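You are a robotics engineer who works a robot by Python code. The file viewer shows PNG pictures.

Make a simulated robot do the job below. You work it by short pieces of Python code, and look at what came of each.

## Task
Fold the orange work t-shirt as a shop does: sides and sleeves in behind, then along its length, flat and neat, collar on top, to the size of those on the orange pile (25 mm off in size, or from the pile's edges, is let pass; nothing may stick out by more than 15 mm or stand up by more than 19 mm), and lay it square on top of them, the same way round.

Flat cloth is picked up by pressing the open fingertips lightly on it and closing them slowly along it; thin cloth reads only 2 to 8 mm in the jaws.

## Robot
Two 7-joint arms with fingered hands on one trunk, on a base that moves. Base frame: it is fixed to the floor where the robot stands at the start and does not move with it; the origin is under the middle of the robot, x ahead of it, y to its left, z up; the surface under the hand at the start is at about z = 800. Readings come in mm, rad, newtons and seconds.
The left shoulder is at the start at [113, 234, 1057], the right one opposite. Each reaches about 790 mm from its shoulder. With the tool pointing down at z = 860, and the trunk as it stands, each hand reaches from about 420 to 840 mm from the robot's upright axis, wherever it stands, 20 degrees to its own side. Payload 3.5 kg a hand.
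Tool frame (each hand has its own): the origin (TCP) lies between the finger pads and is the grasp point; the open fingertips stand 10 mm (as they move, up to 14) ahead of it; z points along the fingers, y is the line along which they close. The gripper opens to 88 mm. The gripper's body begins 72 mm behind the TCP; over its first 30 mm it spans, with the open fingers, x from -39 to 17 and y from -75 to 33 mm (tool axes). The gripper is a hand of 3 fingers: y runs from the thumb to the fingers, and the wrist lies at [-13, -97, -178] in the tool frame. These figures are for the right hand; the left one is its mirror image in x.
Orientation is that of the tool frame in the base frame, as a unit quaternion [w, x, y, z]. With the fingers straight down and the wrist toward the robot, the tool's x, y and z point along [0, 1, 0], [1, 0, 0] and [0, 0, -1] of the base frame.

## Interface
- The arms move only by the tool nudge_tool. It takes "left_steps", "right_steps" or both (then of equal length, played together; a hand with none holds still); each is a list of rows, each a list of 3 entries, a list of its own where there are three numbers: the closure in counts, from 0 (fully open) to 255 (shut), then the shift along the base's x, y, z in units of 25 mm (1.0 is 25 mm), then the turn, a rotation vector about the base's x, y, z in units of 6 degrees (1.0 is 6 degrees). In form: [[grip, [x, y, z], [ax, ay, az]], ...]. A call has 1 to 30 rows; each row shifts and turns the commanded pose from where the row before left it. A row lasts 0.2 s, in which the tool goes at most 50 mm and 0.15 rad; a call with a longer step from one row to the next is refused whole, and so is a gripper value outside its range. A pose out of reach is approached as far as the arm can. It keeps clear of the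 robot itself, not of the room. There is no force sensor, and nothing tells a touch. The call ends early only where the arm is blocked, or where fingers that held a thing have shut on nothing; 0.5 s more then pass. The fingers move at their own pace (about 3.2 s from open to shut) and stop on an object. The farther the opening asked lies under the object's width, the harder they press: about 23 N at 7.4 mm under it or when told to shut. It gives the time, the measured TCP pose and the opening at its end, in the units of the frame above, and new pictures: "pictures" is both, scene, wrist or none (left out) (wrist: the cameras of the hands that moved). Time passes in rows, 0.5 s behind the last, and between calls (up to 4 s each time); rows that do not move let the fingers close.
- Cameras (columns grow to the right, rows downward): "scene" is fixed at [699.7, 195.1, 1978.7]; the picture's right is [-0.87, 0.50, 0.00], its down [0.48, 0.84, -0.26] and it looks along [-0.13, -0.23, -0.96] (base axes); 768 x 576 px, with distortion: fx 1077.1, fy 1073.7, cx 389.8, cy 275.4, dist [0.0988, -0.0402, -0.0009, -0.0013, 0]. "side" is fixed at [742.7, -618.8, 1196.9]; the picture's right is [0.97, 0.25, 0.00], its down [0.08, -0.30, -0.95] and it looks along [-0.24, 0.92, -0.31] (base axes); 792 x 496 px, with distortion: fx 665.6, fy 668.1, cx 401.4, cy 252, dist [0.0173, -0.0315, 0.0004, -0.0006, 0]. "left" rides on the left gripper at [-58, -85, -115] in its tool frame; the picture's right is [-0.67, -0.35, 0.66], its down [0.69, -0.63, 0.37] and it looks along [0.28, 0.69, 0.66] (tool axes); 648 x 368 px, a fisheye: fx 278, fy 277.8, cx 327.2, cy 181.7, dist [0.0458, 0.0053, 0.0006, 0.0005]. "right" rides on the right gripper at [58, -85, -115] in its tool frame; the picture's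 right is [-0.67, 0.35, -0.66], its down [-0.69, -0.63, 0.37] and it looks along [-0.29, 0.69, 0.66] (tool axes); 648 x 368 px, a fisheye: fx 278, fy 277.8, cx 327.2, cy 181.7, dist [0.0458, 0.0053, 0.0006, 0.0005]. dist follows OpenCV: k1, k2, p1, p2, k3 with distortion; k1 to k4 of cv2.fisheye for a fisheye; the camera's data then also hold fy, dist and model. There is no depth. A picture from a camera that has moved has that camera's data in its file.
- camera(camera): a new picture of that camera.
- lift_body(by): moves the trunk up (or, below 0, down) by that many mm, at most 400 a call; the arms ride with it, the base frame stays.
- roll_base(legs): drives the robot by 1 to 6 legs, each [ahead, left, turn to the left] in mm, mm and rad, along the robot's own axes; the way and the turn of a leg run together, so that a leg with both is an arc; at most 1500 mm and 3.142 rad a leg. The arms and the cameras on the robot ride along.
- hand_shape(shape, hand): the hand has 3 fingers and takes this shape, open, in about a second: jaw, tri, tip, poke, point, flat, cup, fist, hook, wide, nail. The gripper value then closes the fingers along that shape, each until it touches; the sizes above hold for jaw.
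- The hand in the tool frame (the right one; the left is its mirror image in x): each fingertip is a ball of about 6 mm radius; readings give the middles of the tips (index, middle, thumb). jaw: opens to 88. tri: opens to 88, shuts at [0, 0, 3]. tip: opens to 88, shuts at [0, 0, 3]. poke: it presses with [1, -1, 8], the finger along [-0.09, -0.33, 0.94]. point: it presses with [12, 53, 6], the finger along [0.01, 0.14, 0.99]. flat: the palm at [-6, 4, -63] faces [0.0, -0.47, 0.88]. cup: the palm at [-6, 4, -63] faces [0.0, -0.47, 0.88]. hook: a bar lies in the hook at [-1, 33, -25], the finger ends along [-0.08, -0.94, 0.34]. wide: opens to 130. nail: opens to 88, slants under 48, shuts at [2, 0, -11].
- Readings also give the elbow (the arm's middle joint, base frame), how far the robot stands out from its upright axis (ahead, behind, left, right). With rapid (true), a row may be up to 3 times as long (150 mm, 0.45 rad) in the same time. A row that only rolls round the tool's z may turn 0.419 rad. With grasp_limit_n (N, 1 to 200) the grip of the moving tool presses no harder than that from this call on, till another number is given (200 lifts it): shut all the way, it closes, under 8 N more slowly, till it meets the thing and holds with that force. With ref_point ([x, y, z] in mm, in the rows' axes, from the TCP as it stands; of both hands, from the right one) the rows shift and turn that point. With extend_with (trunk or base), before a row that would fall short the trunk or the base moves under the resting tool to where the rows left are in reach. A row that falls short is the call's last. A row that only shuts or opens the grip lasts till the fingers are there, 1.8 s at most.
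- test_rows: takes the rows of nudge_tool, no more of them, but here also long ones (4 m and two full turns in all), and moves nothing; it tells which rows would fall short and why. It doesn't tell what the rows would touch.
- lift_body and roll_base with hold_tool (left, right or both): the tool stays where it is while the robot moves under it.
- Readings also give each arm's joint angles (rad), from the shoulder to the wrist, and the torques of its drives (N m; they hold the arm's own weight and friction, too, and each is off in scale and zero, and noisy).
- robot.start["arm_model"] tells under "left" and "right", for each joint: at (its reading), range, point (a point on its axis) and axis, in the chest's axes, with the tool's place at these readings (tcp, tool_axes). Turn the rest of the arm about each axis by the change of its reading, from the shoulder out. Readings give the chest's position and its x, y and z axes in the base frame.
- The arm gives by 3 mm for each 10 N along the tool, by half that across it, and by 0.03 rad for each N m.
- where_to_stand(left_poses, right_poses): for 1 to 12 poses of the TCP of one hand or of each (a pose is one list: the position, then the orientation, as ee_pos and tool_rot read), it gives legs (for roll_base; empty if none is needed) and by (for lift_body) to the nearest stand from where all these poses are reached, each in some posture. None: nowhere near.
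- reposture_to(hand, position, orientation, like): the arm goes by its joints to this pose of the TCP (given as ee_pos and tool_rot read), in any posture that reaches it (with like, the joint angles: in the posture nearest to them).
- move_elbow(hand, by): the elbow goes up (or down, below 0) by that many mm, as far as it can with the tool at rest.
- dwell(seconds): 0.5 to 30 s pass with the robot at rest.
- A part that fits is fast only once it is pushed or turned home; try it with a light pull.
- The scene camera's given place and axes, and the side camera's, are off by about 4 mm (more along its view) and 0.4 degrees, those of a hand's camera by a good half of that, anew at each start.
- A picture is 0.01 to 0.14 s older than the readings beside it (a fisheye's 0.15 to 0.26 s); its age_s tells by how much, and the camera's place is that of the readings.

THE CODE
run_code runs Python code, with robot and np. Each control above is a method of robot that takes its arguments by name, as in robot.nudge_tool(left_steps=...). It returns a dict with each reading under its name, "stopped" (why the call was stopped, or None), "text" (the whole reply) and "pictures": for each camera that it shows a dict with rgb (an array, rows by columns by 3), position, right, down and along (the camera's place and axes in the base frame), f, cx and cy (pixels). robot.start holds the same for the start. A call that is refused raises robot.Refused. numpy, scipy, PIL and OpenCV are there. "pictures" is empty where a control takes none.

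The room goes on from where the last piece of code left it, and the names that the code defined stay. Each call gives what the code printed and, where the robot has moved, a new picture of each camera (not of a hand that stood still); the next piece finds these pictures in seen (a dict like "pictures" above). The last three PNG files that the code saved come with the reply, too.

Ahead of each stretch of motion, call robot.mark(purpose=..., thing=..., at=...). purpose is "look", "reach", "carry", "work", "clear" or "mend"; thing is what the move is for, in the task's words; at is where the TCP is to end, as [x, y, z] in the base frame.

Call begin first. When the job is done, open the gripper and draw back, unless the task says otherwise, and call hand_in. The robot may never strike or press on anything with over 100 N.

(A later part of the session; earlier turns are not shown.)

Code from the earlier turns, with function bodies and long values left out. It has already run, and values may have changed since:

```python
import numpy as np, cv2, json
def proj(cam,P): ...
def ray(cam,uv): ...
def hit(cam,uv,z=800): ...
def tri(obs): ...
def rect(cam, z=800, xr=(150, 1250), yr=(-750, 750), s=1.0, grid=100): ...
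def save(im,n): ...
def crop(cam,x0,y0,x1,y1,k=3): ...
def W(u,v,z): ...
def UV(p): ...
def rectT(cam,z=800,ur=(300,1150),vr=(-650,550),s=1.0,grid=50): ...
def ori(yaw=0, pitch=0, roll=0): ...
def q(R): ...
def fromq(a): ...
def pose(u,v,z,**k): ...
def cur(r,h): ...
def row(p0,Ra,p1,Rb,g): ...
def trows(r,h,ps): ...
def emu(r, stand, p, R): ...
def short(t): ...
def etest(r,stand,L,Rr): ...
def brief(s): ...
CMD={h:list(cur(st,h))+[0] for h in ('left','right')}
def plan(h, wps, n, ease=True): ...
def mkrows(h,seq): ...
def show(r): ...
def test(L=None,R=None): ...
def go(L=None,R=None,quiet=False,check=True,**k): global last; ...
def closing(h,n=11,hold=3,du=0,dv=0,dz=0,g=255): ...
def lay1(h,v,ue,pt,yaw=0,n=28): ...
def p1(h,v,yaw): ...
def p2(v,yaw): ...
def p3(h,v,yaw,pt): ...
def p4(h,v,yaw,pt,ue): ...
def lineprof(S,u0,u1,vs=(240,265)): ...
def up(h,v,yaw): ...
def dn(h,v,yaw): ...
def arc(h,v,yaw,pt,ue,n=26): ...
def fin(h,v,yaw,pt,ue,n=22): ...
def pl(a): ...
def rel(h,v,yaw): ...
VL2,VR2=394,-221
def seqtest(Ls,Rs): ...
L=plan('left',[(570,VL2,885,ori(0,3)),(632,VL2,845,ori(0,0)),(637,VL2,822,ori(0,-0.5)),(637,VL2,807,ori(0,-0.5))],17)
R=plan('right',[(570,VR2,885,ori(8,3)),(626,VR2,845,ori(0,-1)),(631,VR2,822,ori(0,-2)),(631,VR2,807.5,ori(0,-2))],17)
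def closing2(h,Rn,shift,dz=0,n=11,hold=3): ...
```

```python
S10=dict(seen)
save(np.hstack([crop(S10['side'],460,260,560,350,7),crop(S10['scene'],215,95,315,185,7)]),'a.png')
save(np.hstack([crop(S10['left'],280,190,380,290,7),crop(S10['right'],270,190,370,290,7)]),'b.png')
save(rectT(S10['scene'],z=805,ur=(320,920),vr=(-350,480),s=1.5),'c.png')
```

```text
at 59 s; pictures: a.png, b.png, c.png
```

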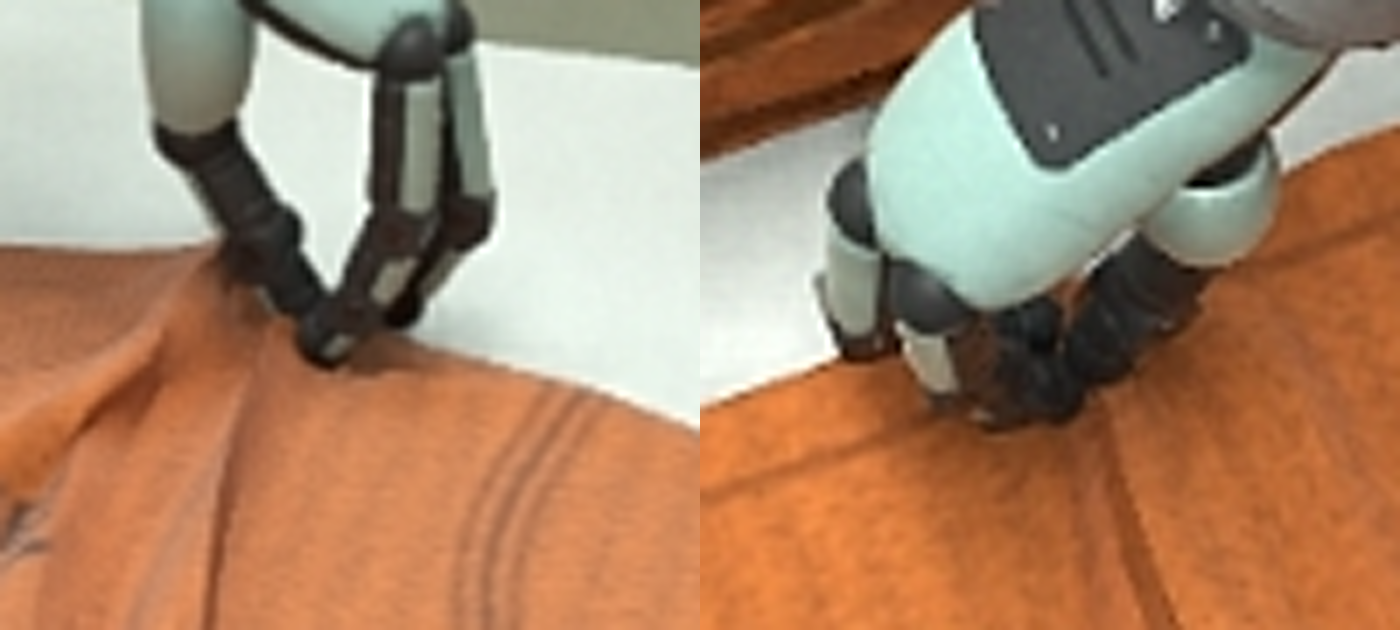

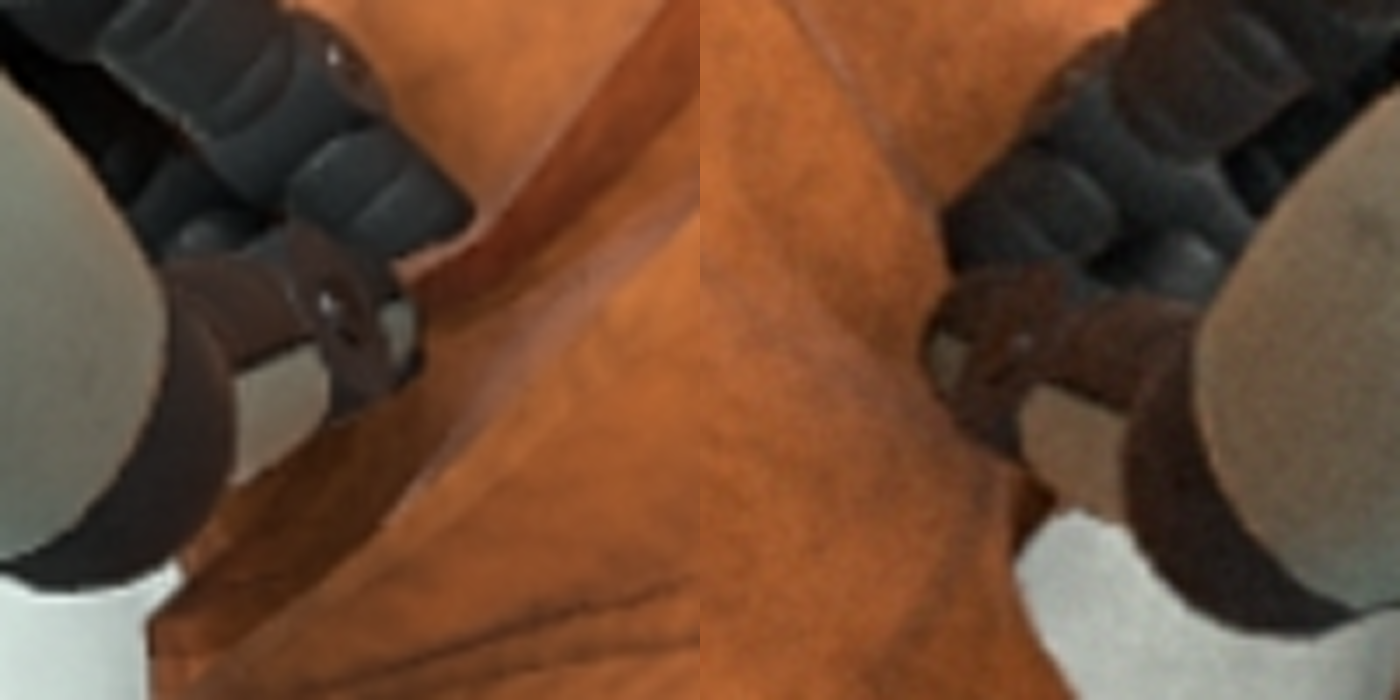

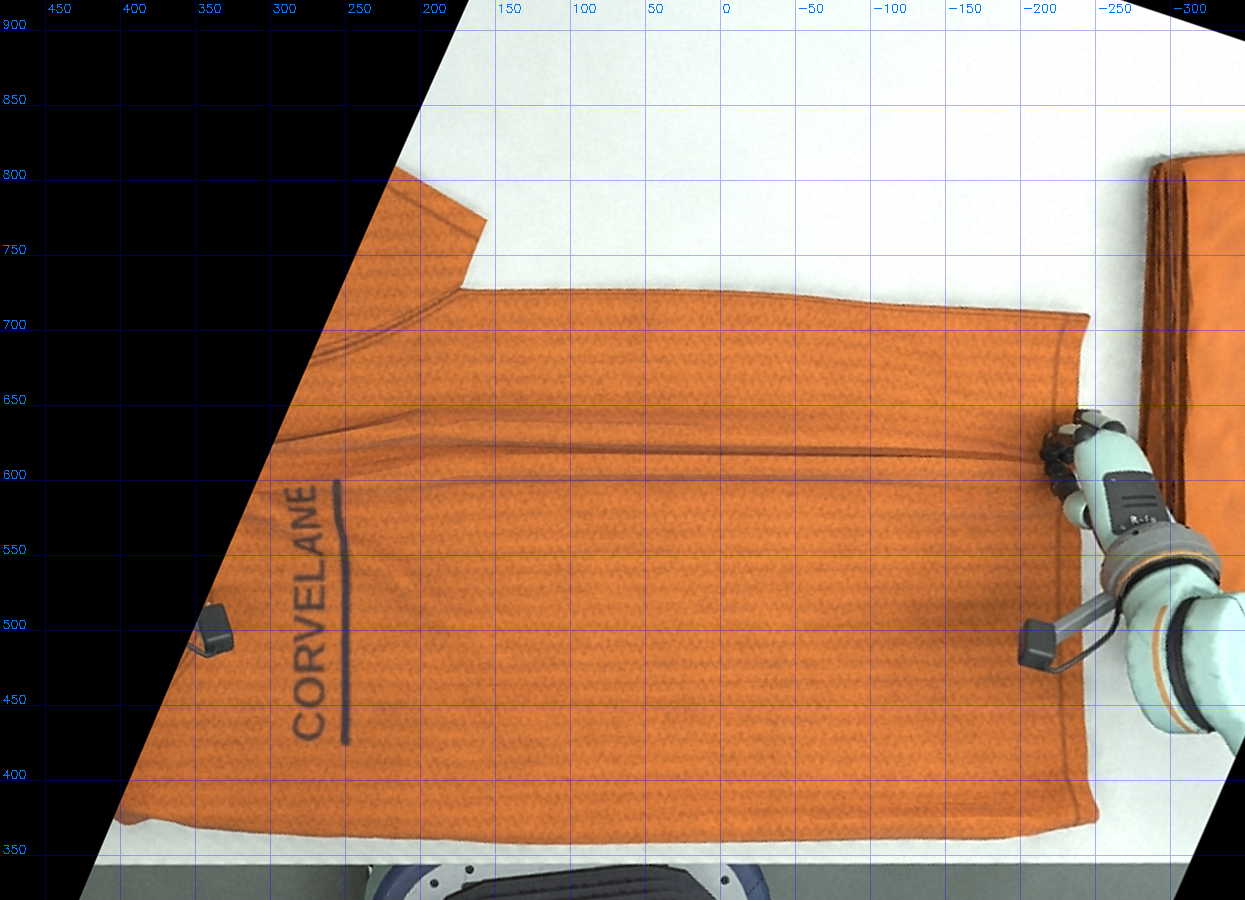

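```python
robot.mark(purpose='work',thing='fold the far side and sleeve of the orange t-shirt in behind',at=W(610,VL2,835).tolist())
r=go(plan('left',[(612,VL2,835)],5),plan('right',[(606,VR2,835)],5))
S11={k:robot.camera(camera=k)['pictures'][k] for k in ('left','right','side')}
save(np.hstack([crop(S11['left'],260,170,400,310,5),crop(S11['right'],250,170,390,310,5)]),'b.png')
save(crop(S11['side'],440,240,580,360,7),'a.png')
```

```text
left uvz [611.  393.9 836.3] err [-1.  -0.1  1.3] rot [ 0.1 -0.1  0.2] w 2.5 tips [[-4.9, 6.2, 2.0], [10.1, 8.0, 2.9], [3.7, 0.6, -1.0]] 
   q [0.963, 0.949, -0.75, 1.283, 1.257, -1.065, 0.67] tq [19.23, 4.42, 3.8, 1.38, -0.03, 0.15, 0.0]
right uvz [ 605.2 -220.9  836.1] err [-0.8  0.1  1.1] rot [-0.2  0.1  0.1] w 2.3 tips [[5.1, 7.6, 3.2], [-8.5, 7.1, 2.0], [0.1, 1.7, -0.8]] 
   q [1.011, 1.155, -1.056, 1.752, -2.752, 1.204, -2.33] tq [12.41, 6.4, 5.18, -0.3, -0.36, -0.28, 0.05]
t 60.5 stopped None chest [19.8, 0.0, 1138.3] base [-2.8, -1.4, 0.001]
at 61 s; pictures: scene, right, left, side, b.png, a.png
```

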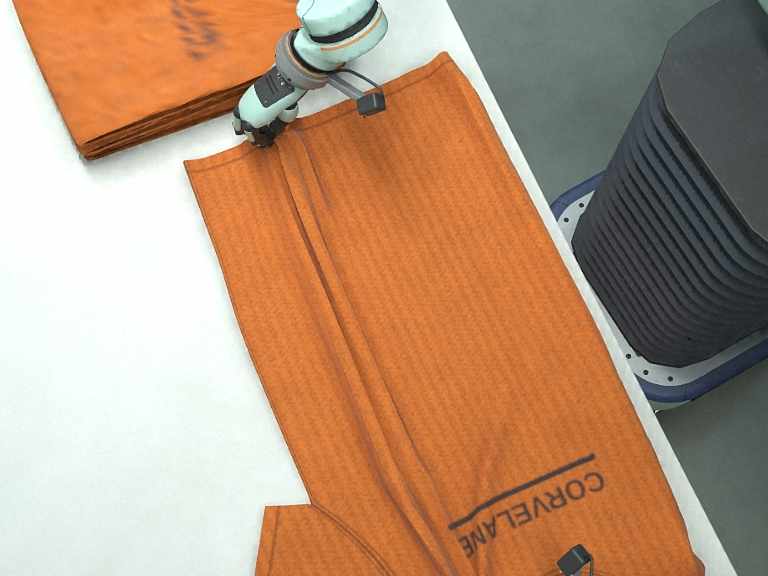

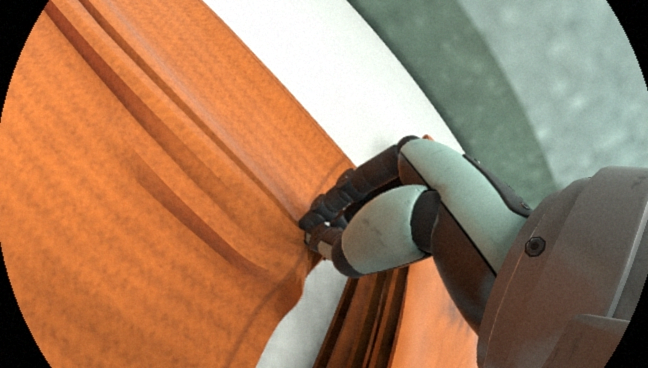

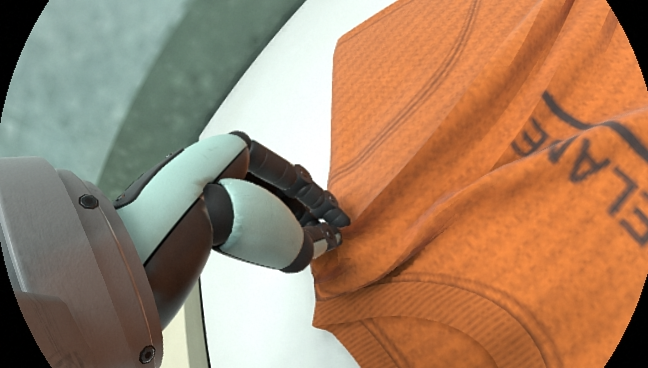

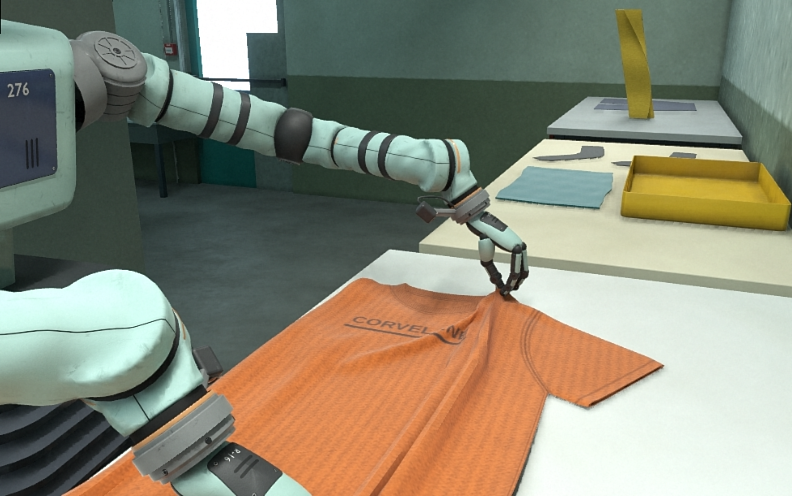

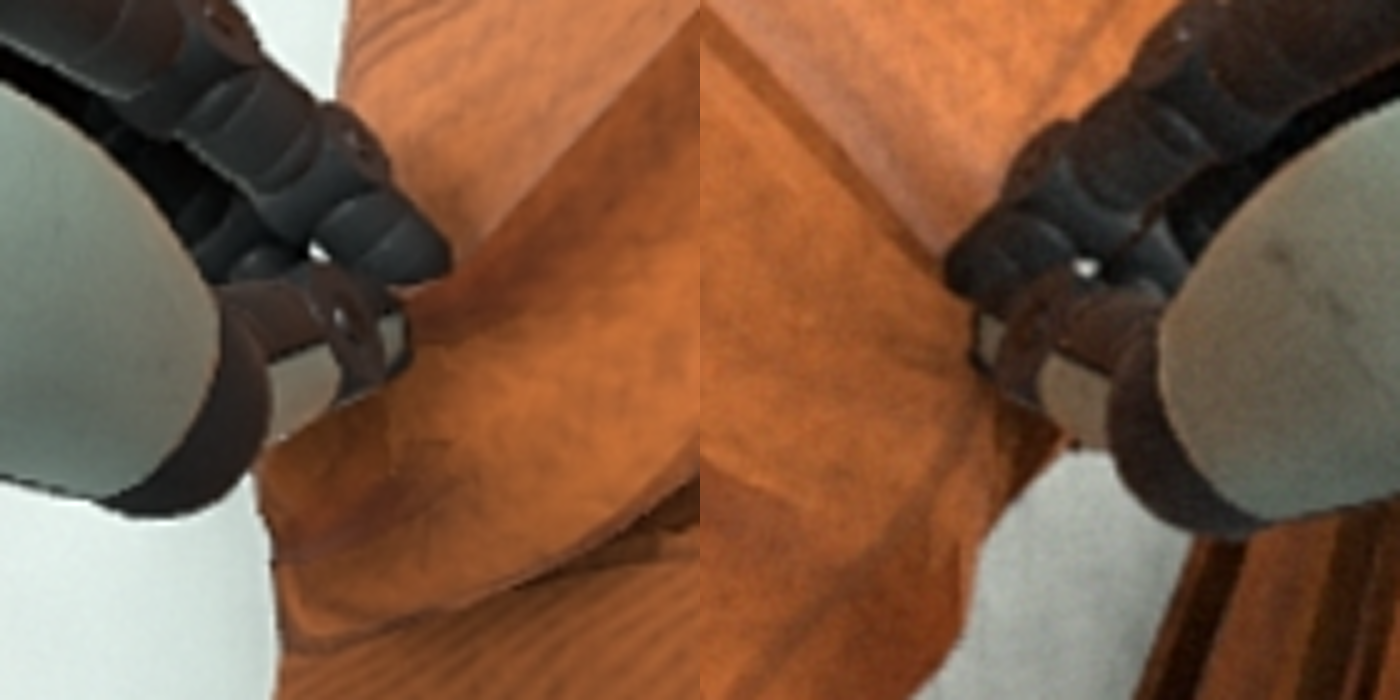

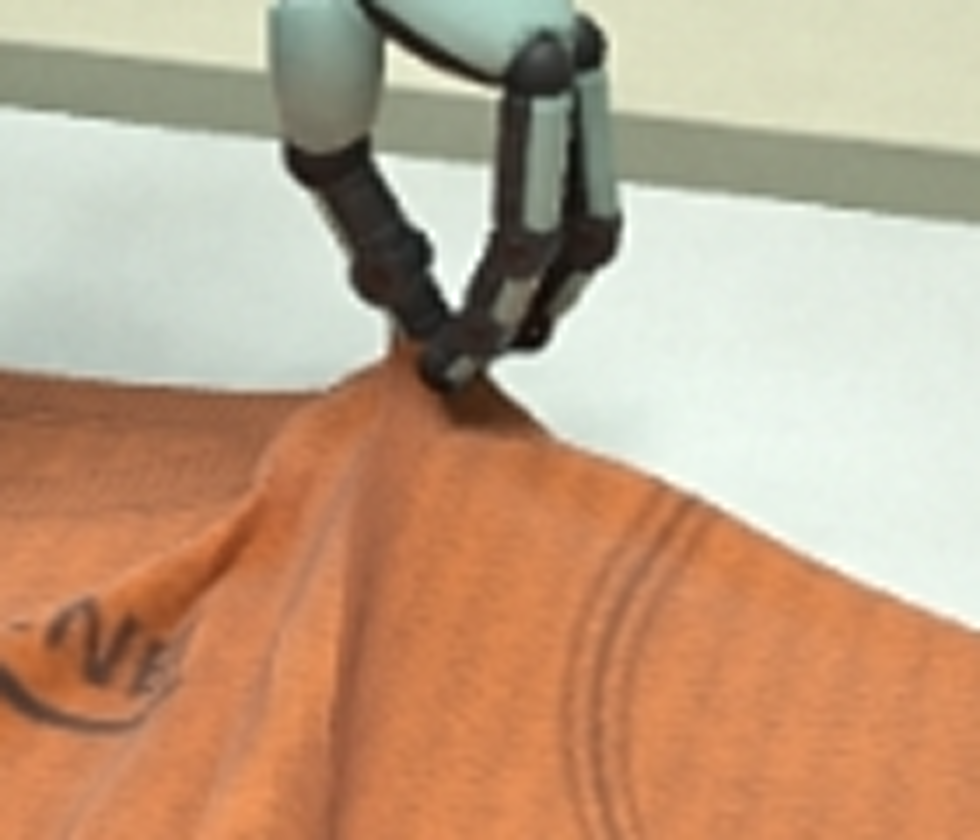

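```python
r=go(plan('left',[(600,VL2,860)],5),plan('right',[(594,VR2,860)],5))
S11={k:robot.camera(camera=k)['pictures'][k] for k in ('left','right','side')}
save(np.hstack([crop(S11['left'],260,170,400,310,5),crop(S11['right'],250,170,390,310,5)]),'b.png')
save(crop(S11['side'],430,220,570,340,7),'a.png')
```

```text
left uvz [599.2 394.  861.6] err [-0.8 -0.   1.6] rot [ 0.1 -0.1  0.2] w 2.3 tips [[-4.9, 6.2, 2.0], [10.7, 7.1, 2.8], [2.8, 2.0, -0.7]] 
   q [0.958, 1.016, -0.733, 1.388, 1.293, -1.129, 0.733] tq [17.44, 5.47, 4.0, 1.73, -0.23, 0.07, 0.04]
right uvz [ 593.1 -220.9  861. ] err [-0.9  0.1  1. ] rot [-0.2  0.1  0.1] w 1.8 tips [[5.3, 6.8, 3.2], [-9.4, 6.2, 2.4], [0.1, 1.7, -0.8]] 
   q [1.035, 1.215, -1.047, 1.841, -2.733, 1.258, -2.328] tq [11.7, 6.44, 5.59, -0.51, -0.33, -0.28, -0.05]
t 62.4 stopped None chest [19.7, 0.0, 1138.3] base [-2.8, -1.4, 0.001]
at 63 s; pictures: scene, right, left, side, b.png, a.png
```

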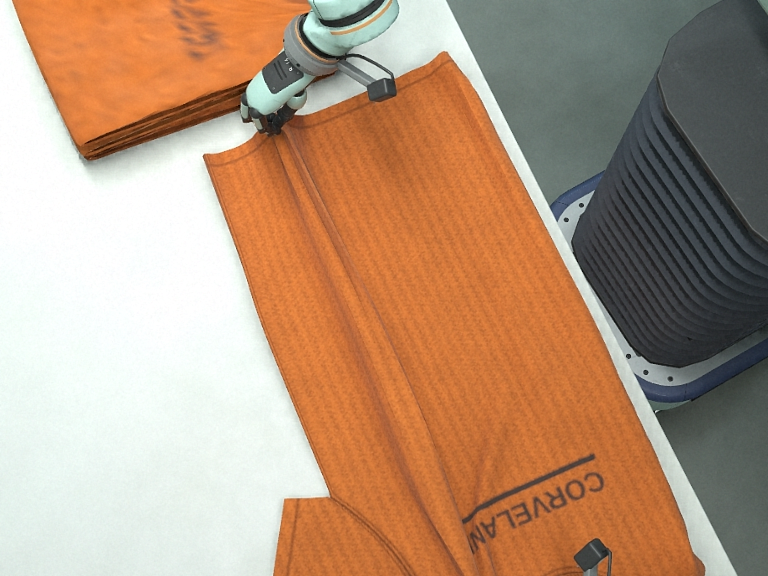

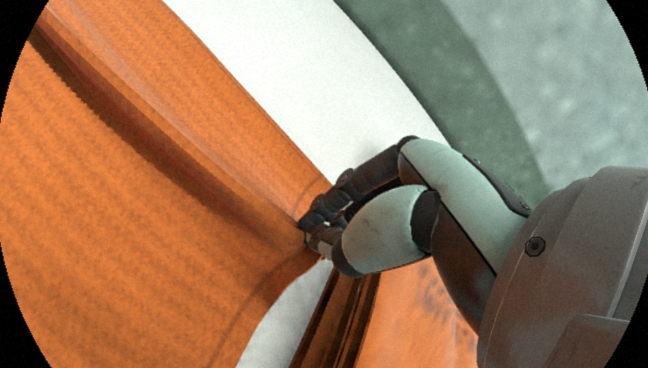

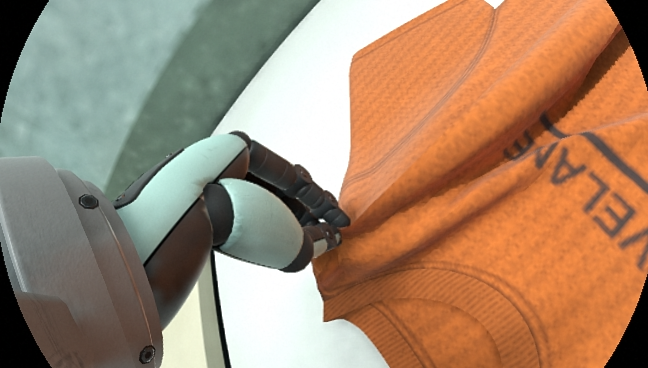

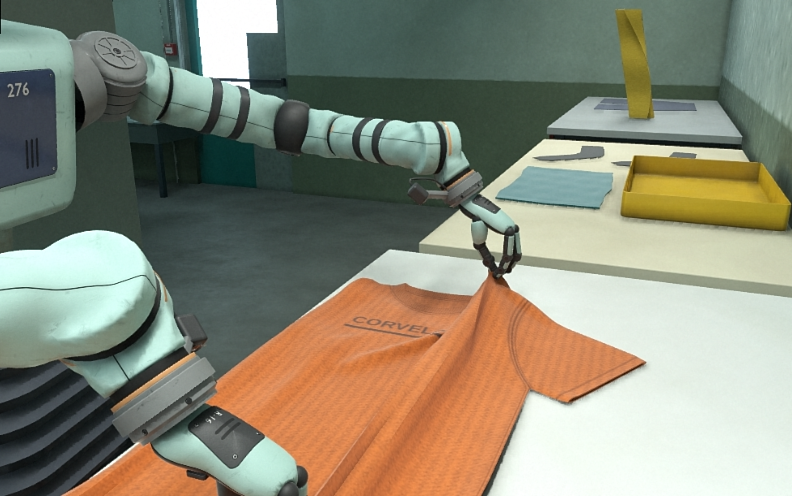

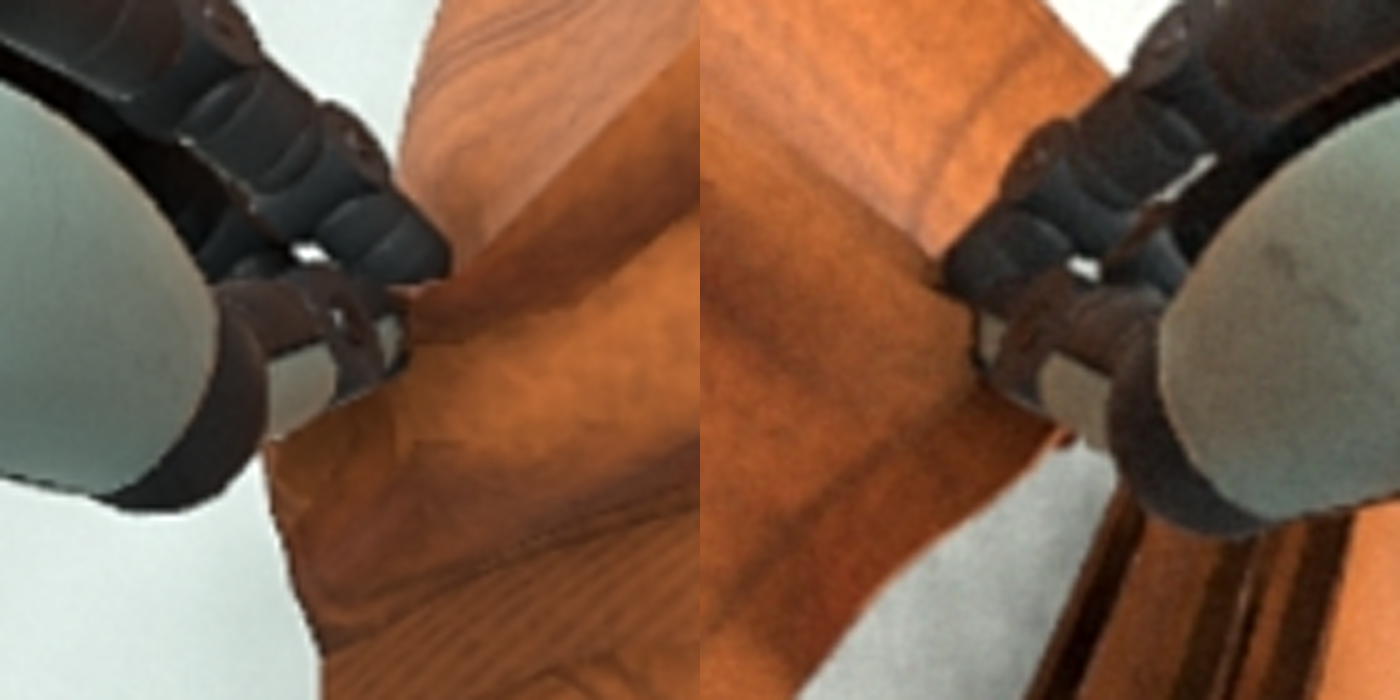

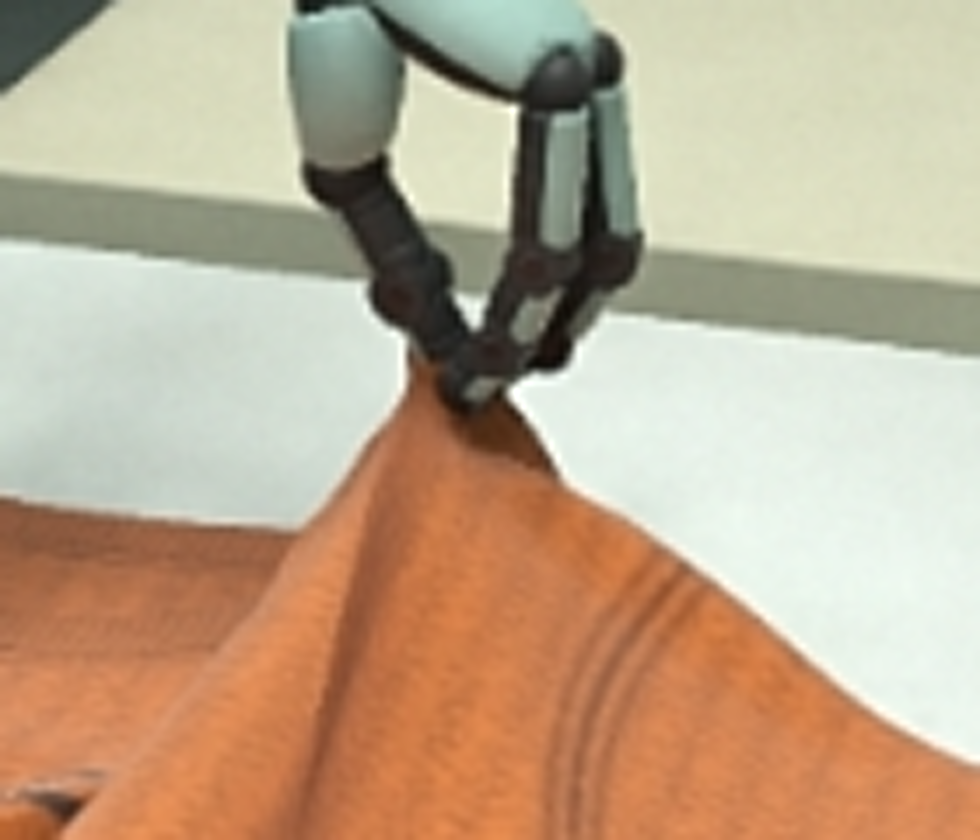

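```python
robot.mark(purpose='work',thing='fold the far side and sleeve of the orange t-shirt in behind',at=W(372,VL2,1058).tolist())
r=go(plan('left',[(560,VL2+1,910,ori(0,-4)),(500,VL2+1,965,ori(0,-8))],10),plan('right',[(554,VR2-1,910,ori(0,-6)),(494,VR2-1,965,ori(0,-14))],10))
S12={k:robot.camera(camera=k)['pictures'][k] for k in ('left','right','side')}
save(crop(S12['side'],20,300,300,496,4),'a.png')
```

```text
left uvz [498.9 394.6 966.1] err [-1.1 -0.4  1.1] rot [-0.2  0.   0.3] w 2.1 tips [[-4.9, 6.2, 2.0], [10.3, 7.6, 3.6], [2.8, 2.0, -0.7]] 
   q [0.998, 1.363, -0.686, 1.791, 1.71, -1.478, 0.979] tq [15.55, 4.91, 4.06, 0.16, -0.09, 0.02, 0.02]
right uvz [ 493.4 -221.9  966.1] err [-0.6  0.1  1.1] rot [-0.1 -0.1 -0. ] w 1.4 tips [[6.4, 0.9, 1.2], [-9.4, 6.2, 2.4], [0.2, 4.8, -2.1]] 
   q [1.241, 1.461, -0.991, 2.122, -2.332, 1.618, -2.506] tq [10.6, 5.47, 5.34, -1.9, -0.29, -0.11, -0.01]
t 65.4 stopped None chest [19.3, 0.2, 1138.3] base [-2.8, -1.4, 0.001]
at 66 s; pictures: scene, right, left, side, a.png
```

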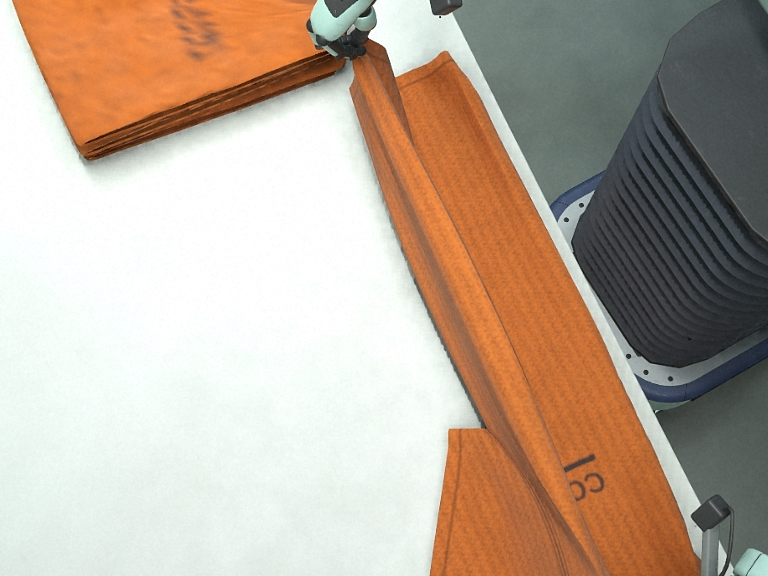

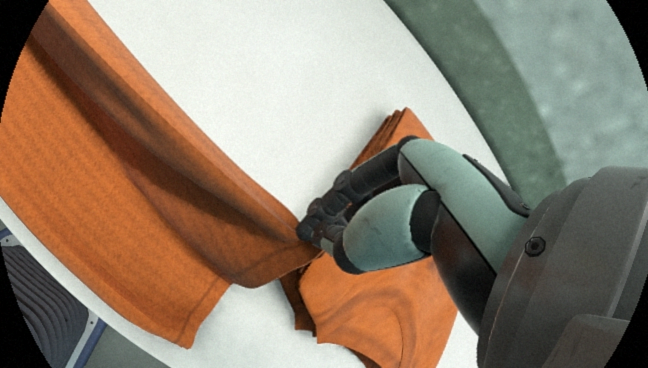

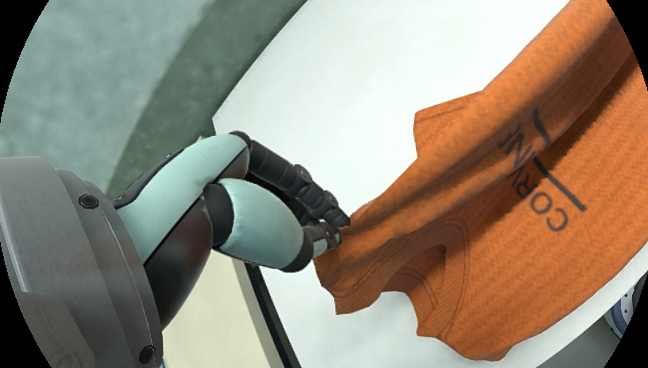

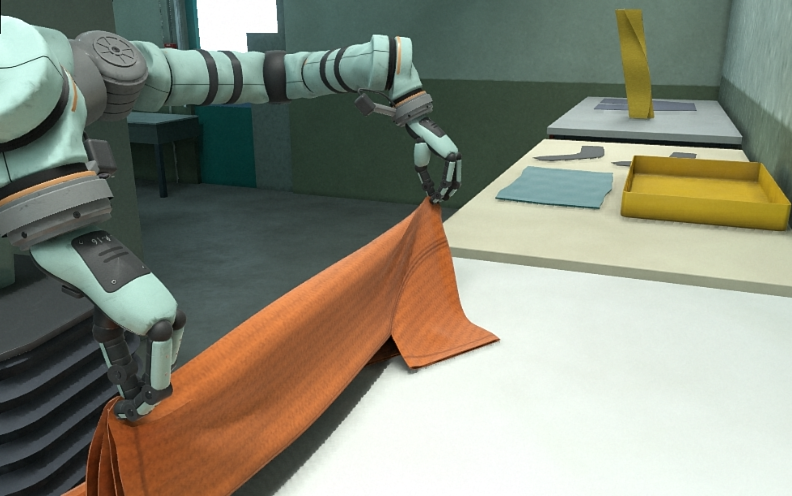

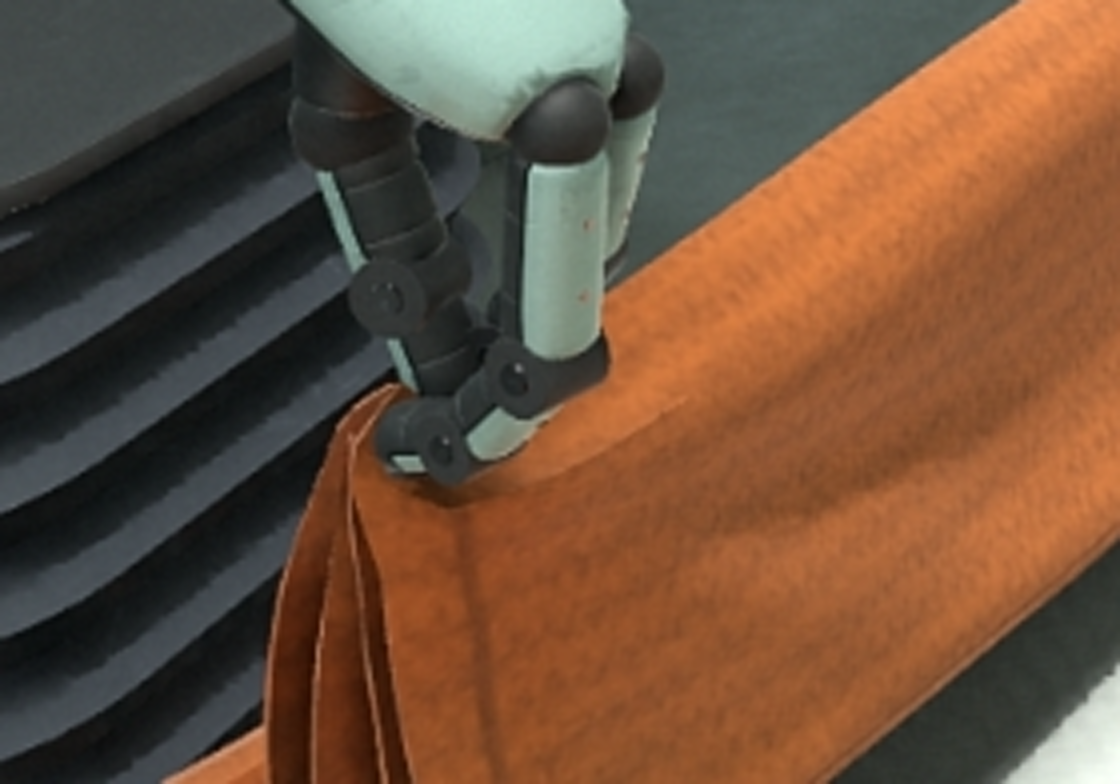

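```python
r=go(plan('left',[(435,VL2+2,1025,ori(0,-12)),(385,VL2+2,1064,ori(0,-15))],11),plan('right',[(432,VR2-2,1025,ori(0,-22)),(383,VR2-2,1064,ori(0,-25))],11))
S13={k:robot.camera(camera=k)['pictures'][k] for k in ('left','right','side','scene')}
save(crop(S13['side'],260,120,520,420,4),'a.png')
save(rectT(S12['right'],z=846,ur=(400,860),vr=(-620,-240),s=2),'b.png')
```

```text
left uvz [ 384.2  395.3 1065.5] err [-0.8 -0.7  1.5] rot [-0.2 -0.2 -0. ] w 2.1 tips [[-4.9, 6.2, 2.0], [10.3, 7.6, 3.6], [2.8, 2.0, -0.7]] 
   q [1.065, 1.766, -0.604, 2.058, 2.196, -1.641, 1.059] tq [10.78, 4.4, 3.89, -1.51, -0.2, -0.04, 0.03]
right uvz [ 381.6 -223.3 1065. ] err [-1.4 -0.3  1. ] rot [-0.2  0.1 -0.1] w 1.4 tips [[6.4, 0.9, 1.2], [-9.4, 6.2, 2.4], [0.2, 4.8, -2.1]] 
   q [1.445, 1.662, -0.859, 2.311, -1.979, 1.953, -2.616] tq [7.49, 3.79, 4.4, -2.91, -0.3, -0.1, -0.03]
t 69.7 stopped None chest [18.5, 0.3, 1138.3] base [-2.8, -1.4, 0.001]
at 70 s; pictures: scene, right, left, side, a.png, b.png
```

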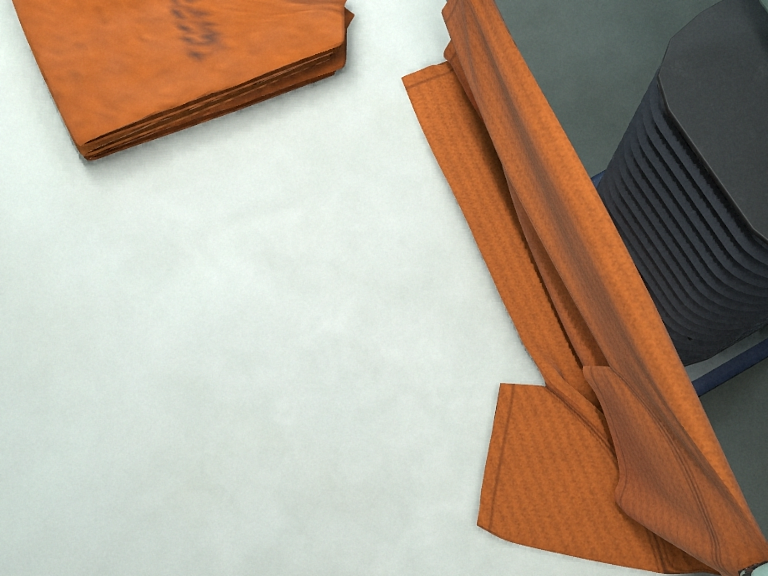

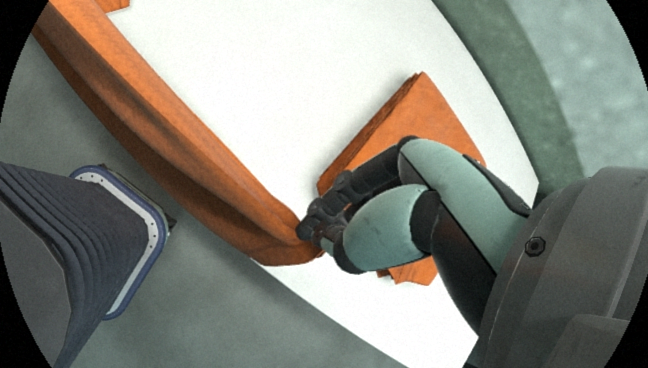

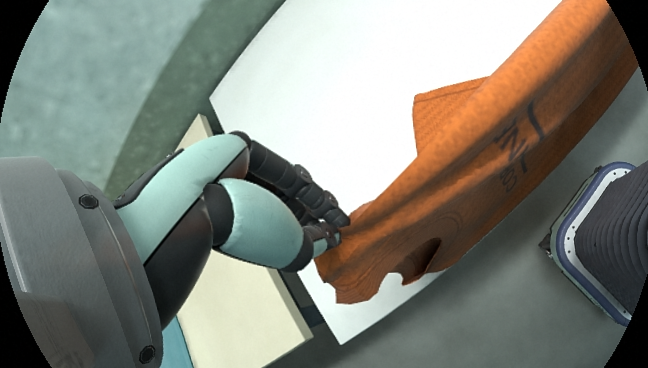

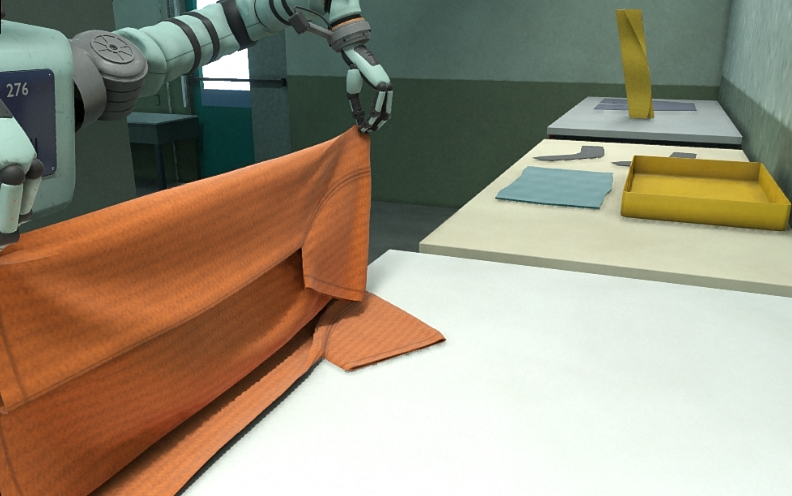

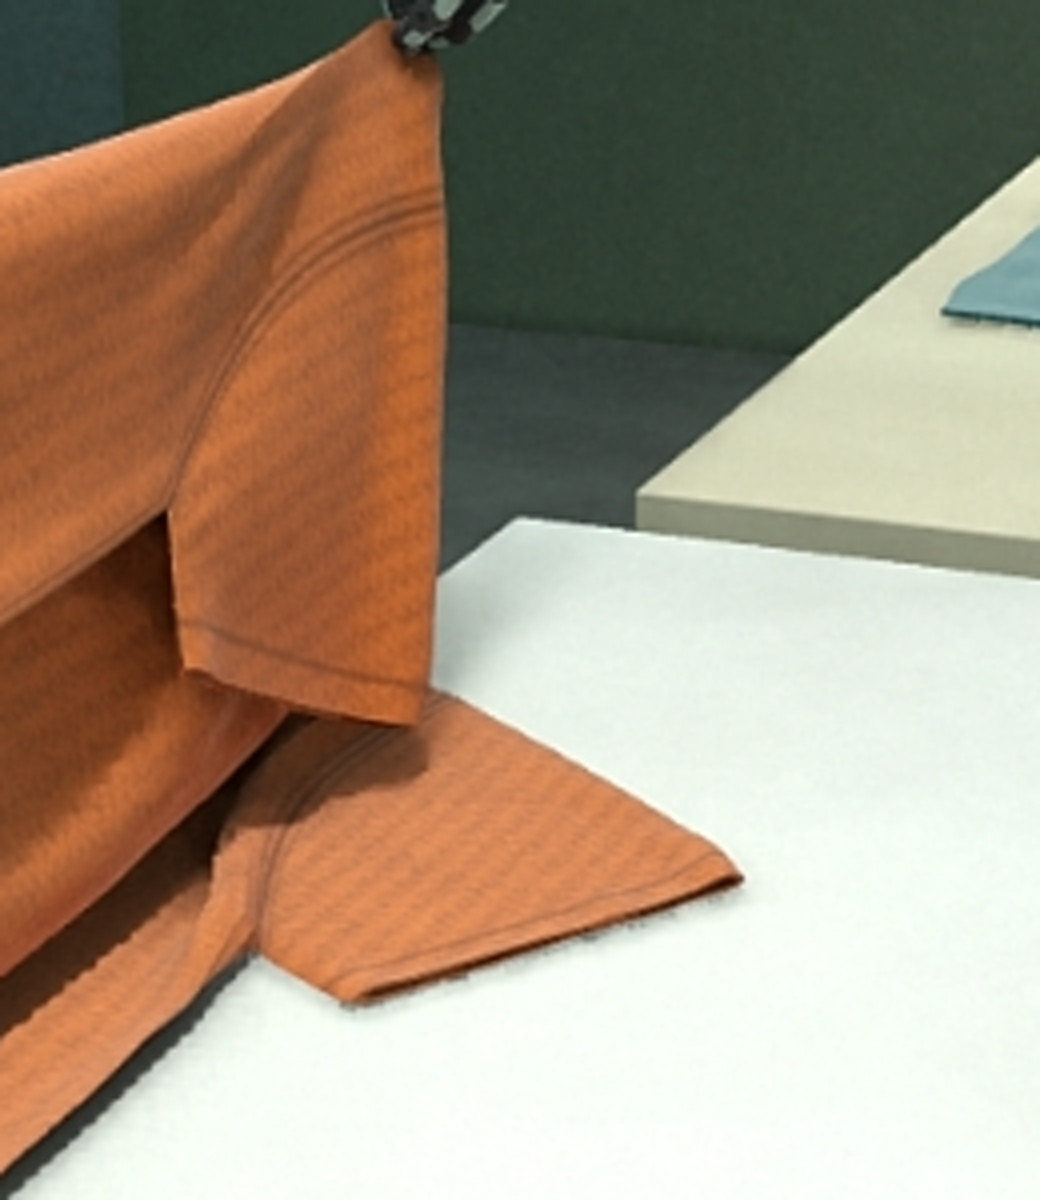

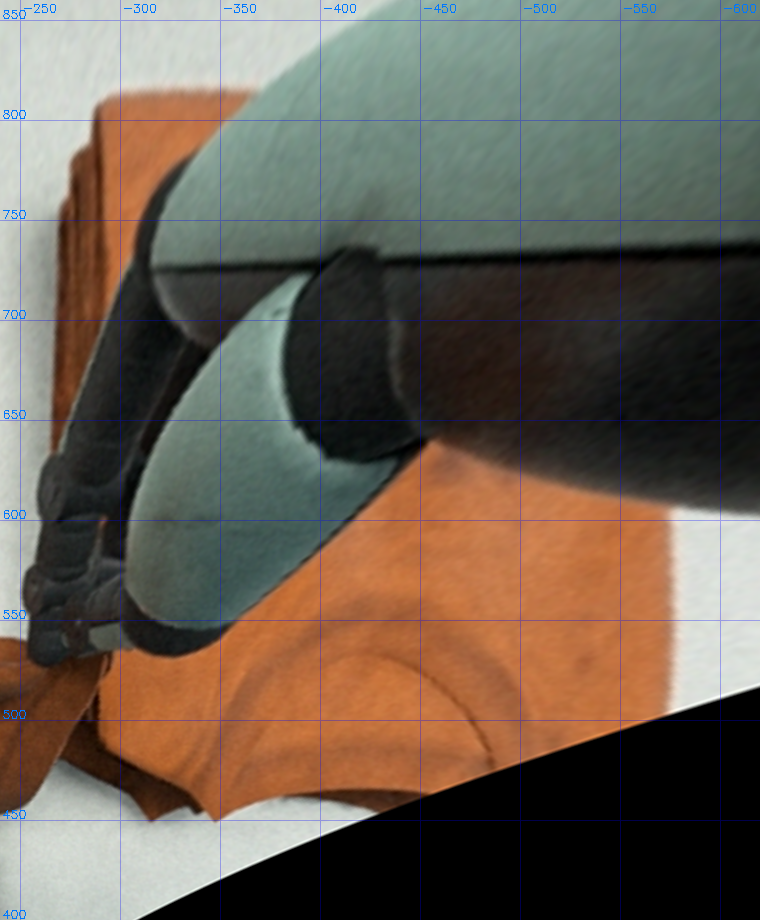

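```python
S13=dict(seen)
for nm,ob in dict(tip=[(S13['scene'],(615.5,502)),(S13['side'],(364,301))],cuff=[(S13['scene'],(584,367)),(S13['side'],(306.5,287.5))],
   neartip=[(S13['scene'],(478,524)),(S13['side'],(445.5,340))],hemflap=[(S13['scene'],(443,12)),(S13['side'],(3,412))]).items():
    p,e=tri(ob);print(nm,UV(p).round(0),e)
save(rectT(S13['scene'],z=803,ur=(300,700),vr=(-300,480),s=1.7),'a.png')
```

```text
tip [427. 302. 822.] [[1.3, -1.3], [1.2, 0.2]]
cuff [409. 167. 889.] [[1.4, -1.6], [1.6, 0.4]]
neartip [565. 265. 799.] [[1.7, -1.4], [1.6, 0.2]]
hemflap [ 387. -238.  935.] [[1.3, -3.0], [5.0, 1.2]]
at 70 s; pictures: a.png
```

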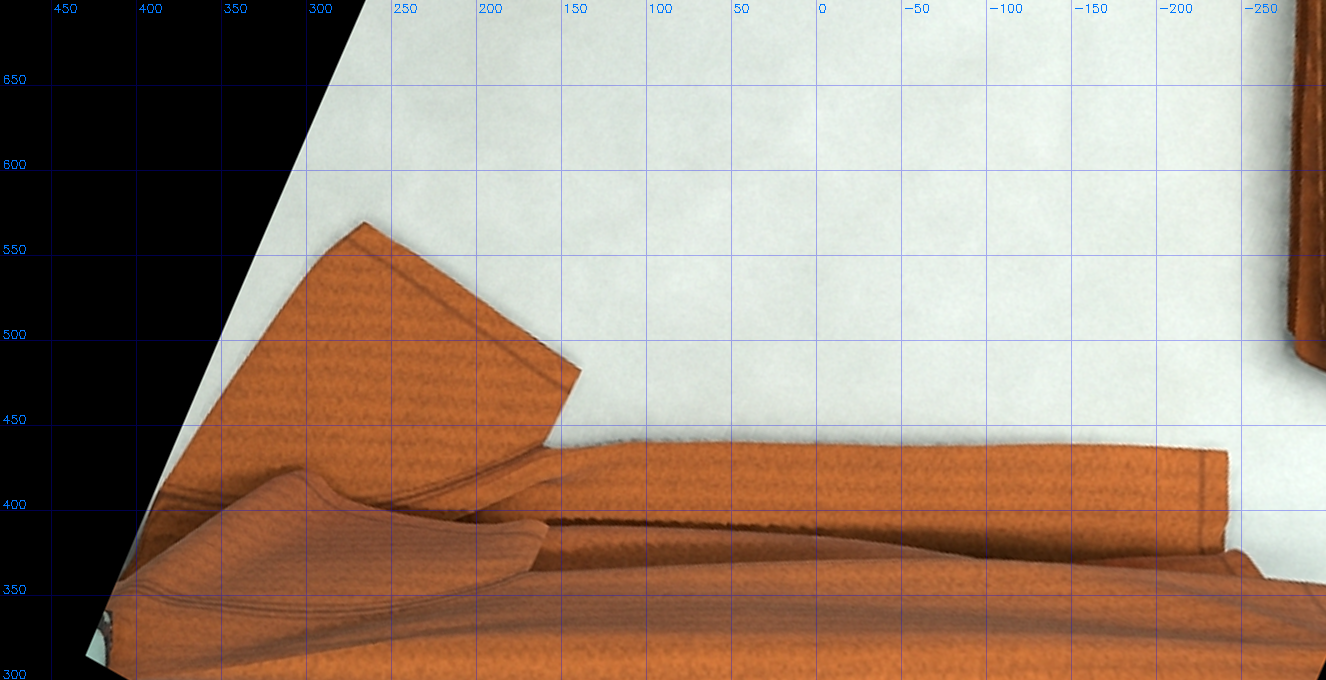

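```python
robot.mark(purpose='work',thing='fold the far side and sleeve of the orange t-shirt in behind',at=W(630,VL2,822).tolist())
def br(h,v,pt,du): return plan(h,[(370+du,v,1052,ori(0,pt)),(385+du,v,1042,ori(0,pt)),(425+du,v,1036,ori(0,pt)),(462+du,v,1028,ori(0,pt))],14)
r=go(br('left',VL2+2,-20,0),br('right',VR2-2,-28,0))
S14={k:robot.camera(camera=k)['pictures'][k] for k in ('side','scene')}
save(crop(S14['side'],280,140,540,420,4),'a.png')
```

```text
left uvz [ 460.8  395.8 1029.1] err [-1.2 -0.2  1.1] rot [ 0.   0.1 -0. ] w 2.1 tips [[-4.9, 6.2, 2.0], [10.3, 7.6, 3.6], [2.8, 2.0, -0.7]] 
   q [1.206, 1.415, -0.738, 1.744, 2.11, -1.862, 1.091] tq [14.77, 4.63, 4.31, 0.07, -0.24, -0.01, -0.01]
right uvz [ 459.8 -222.9 1029.1] err [-2.2  0.1  1.1] rot [ 0.   0.1 -0.1] w 1.4 tips [[6.4, 0.9, 1.2], [-9.4, 6.2, 2.4], [0.2, 4.8, -2.1]] 
   q [1.429, 1.471, -0.993, 2.019, -2.105, 1.929, -2.751] tq [10.14, 5.36, 5.45, -1.78, -0.34, -0.11, 0.04]
t 73.7 stopped None chest [19.3, 0.3, 1138.3] base [-2.8, -1.4, 0.001]
at 74 s; pictures: scene, right, left, side, a.png
```

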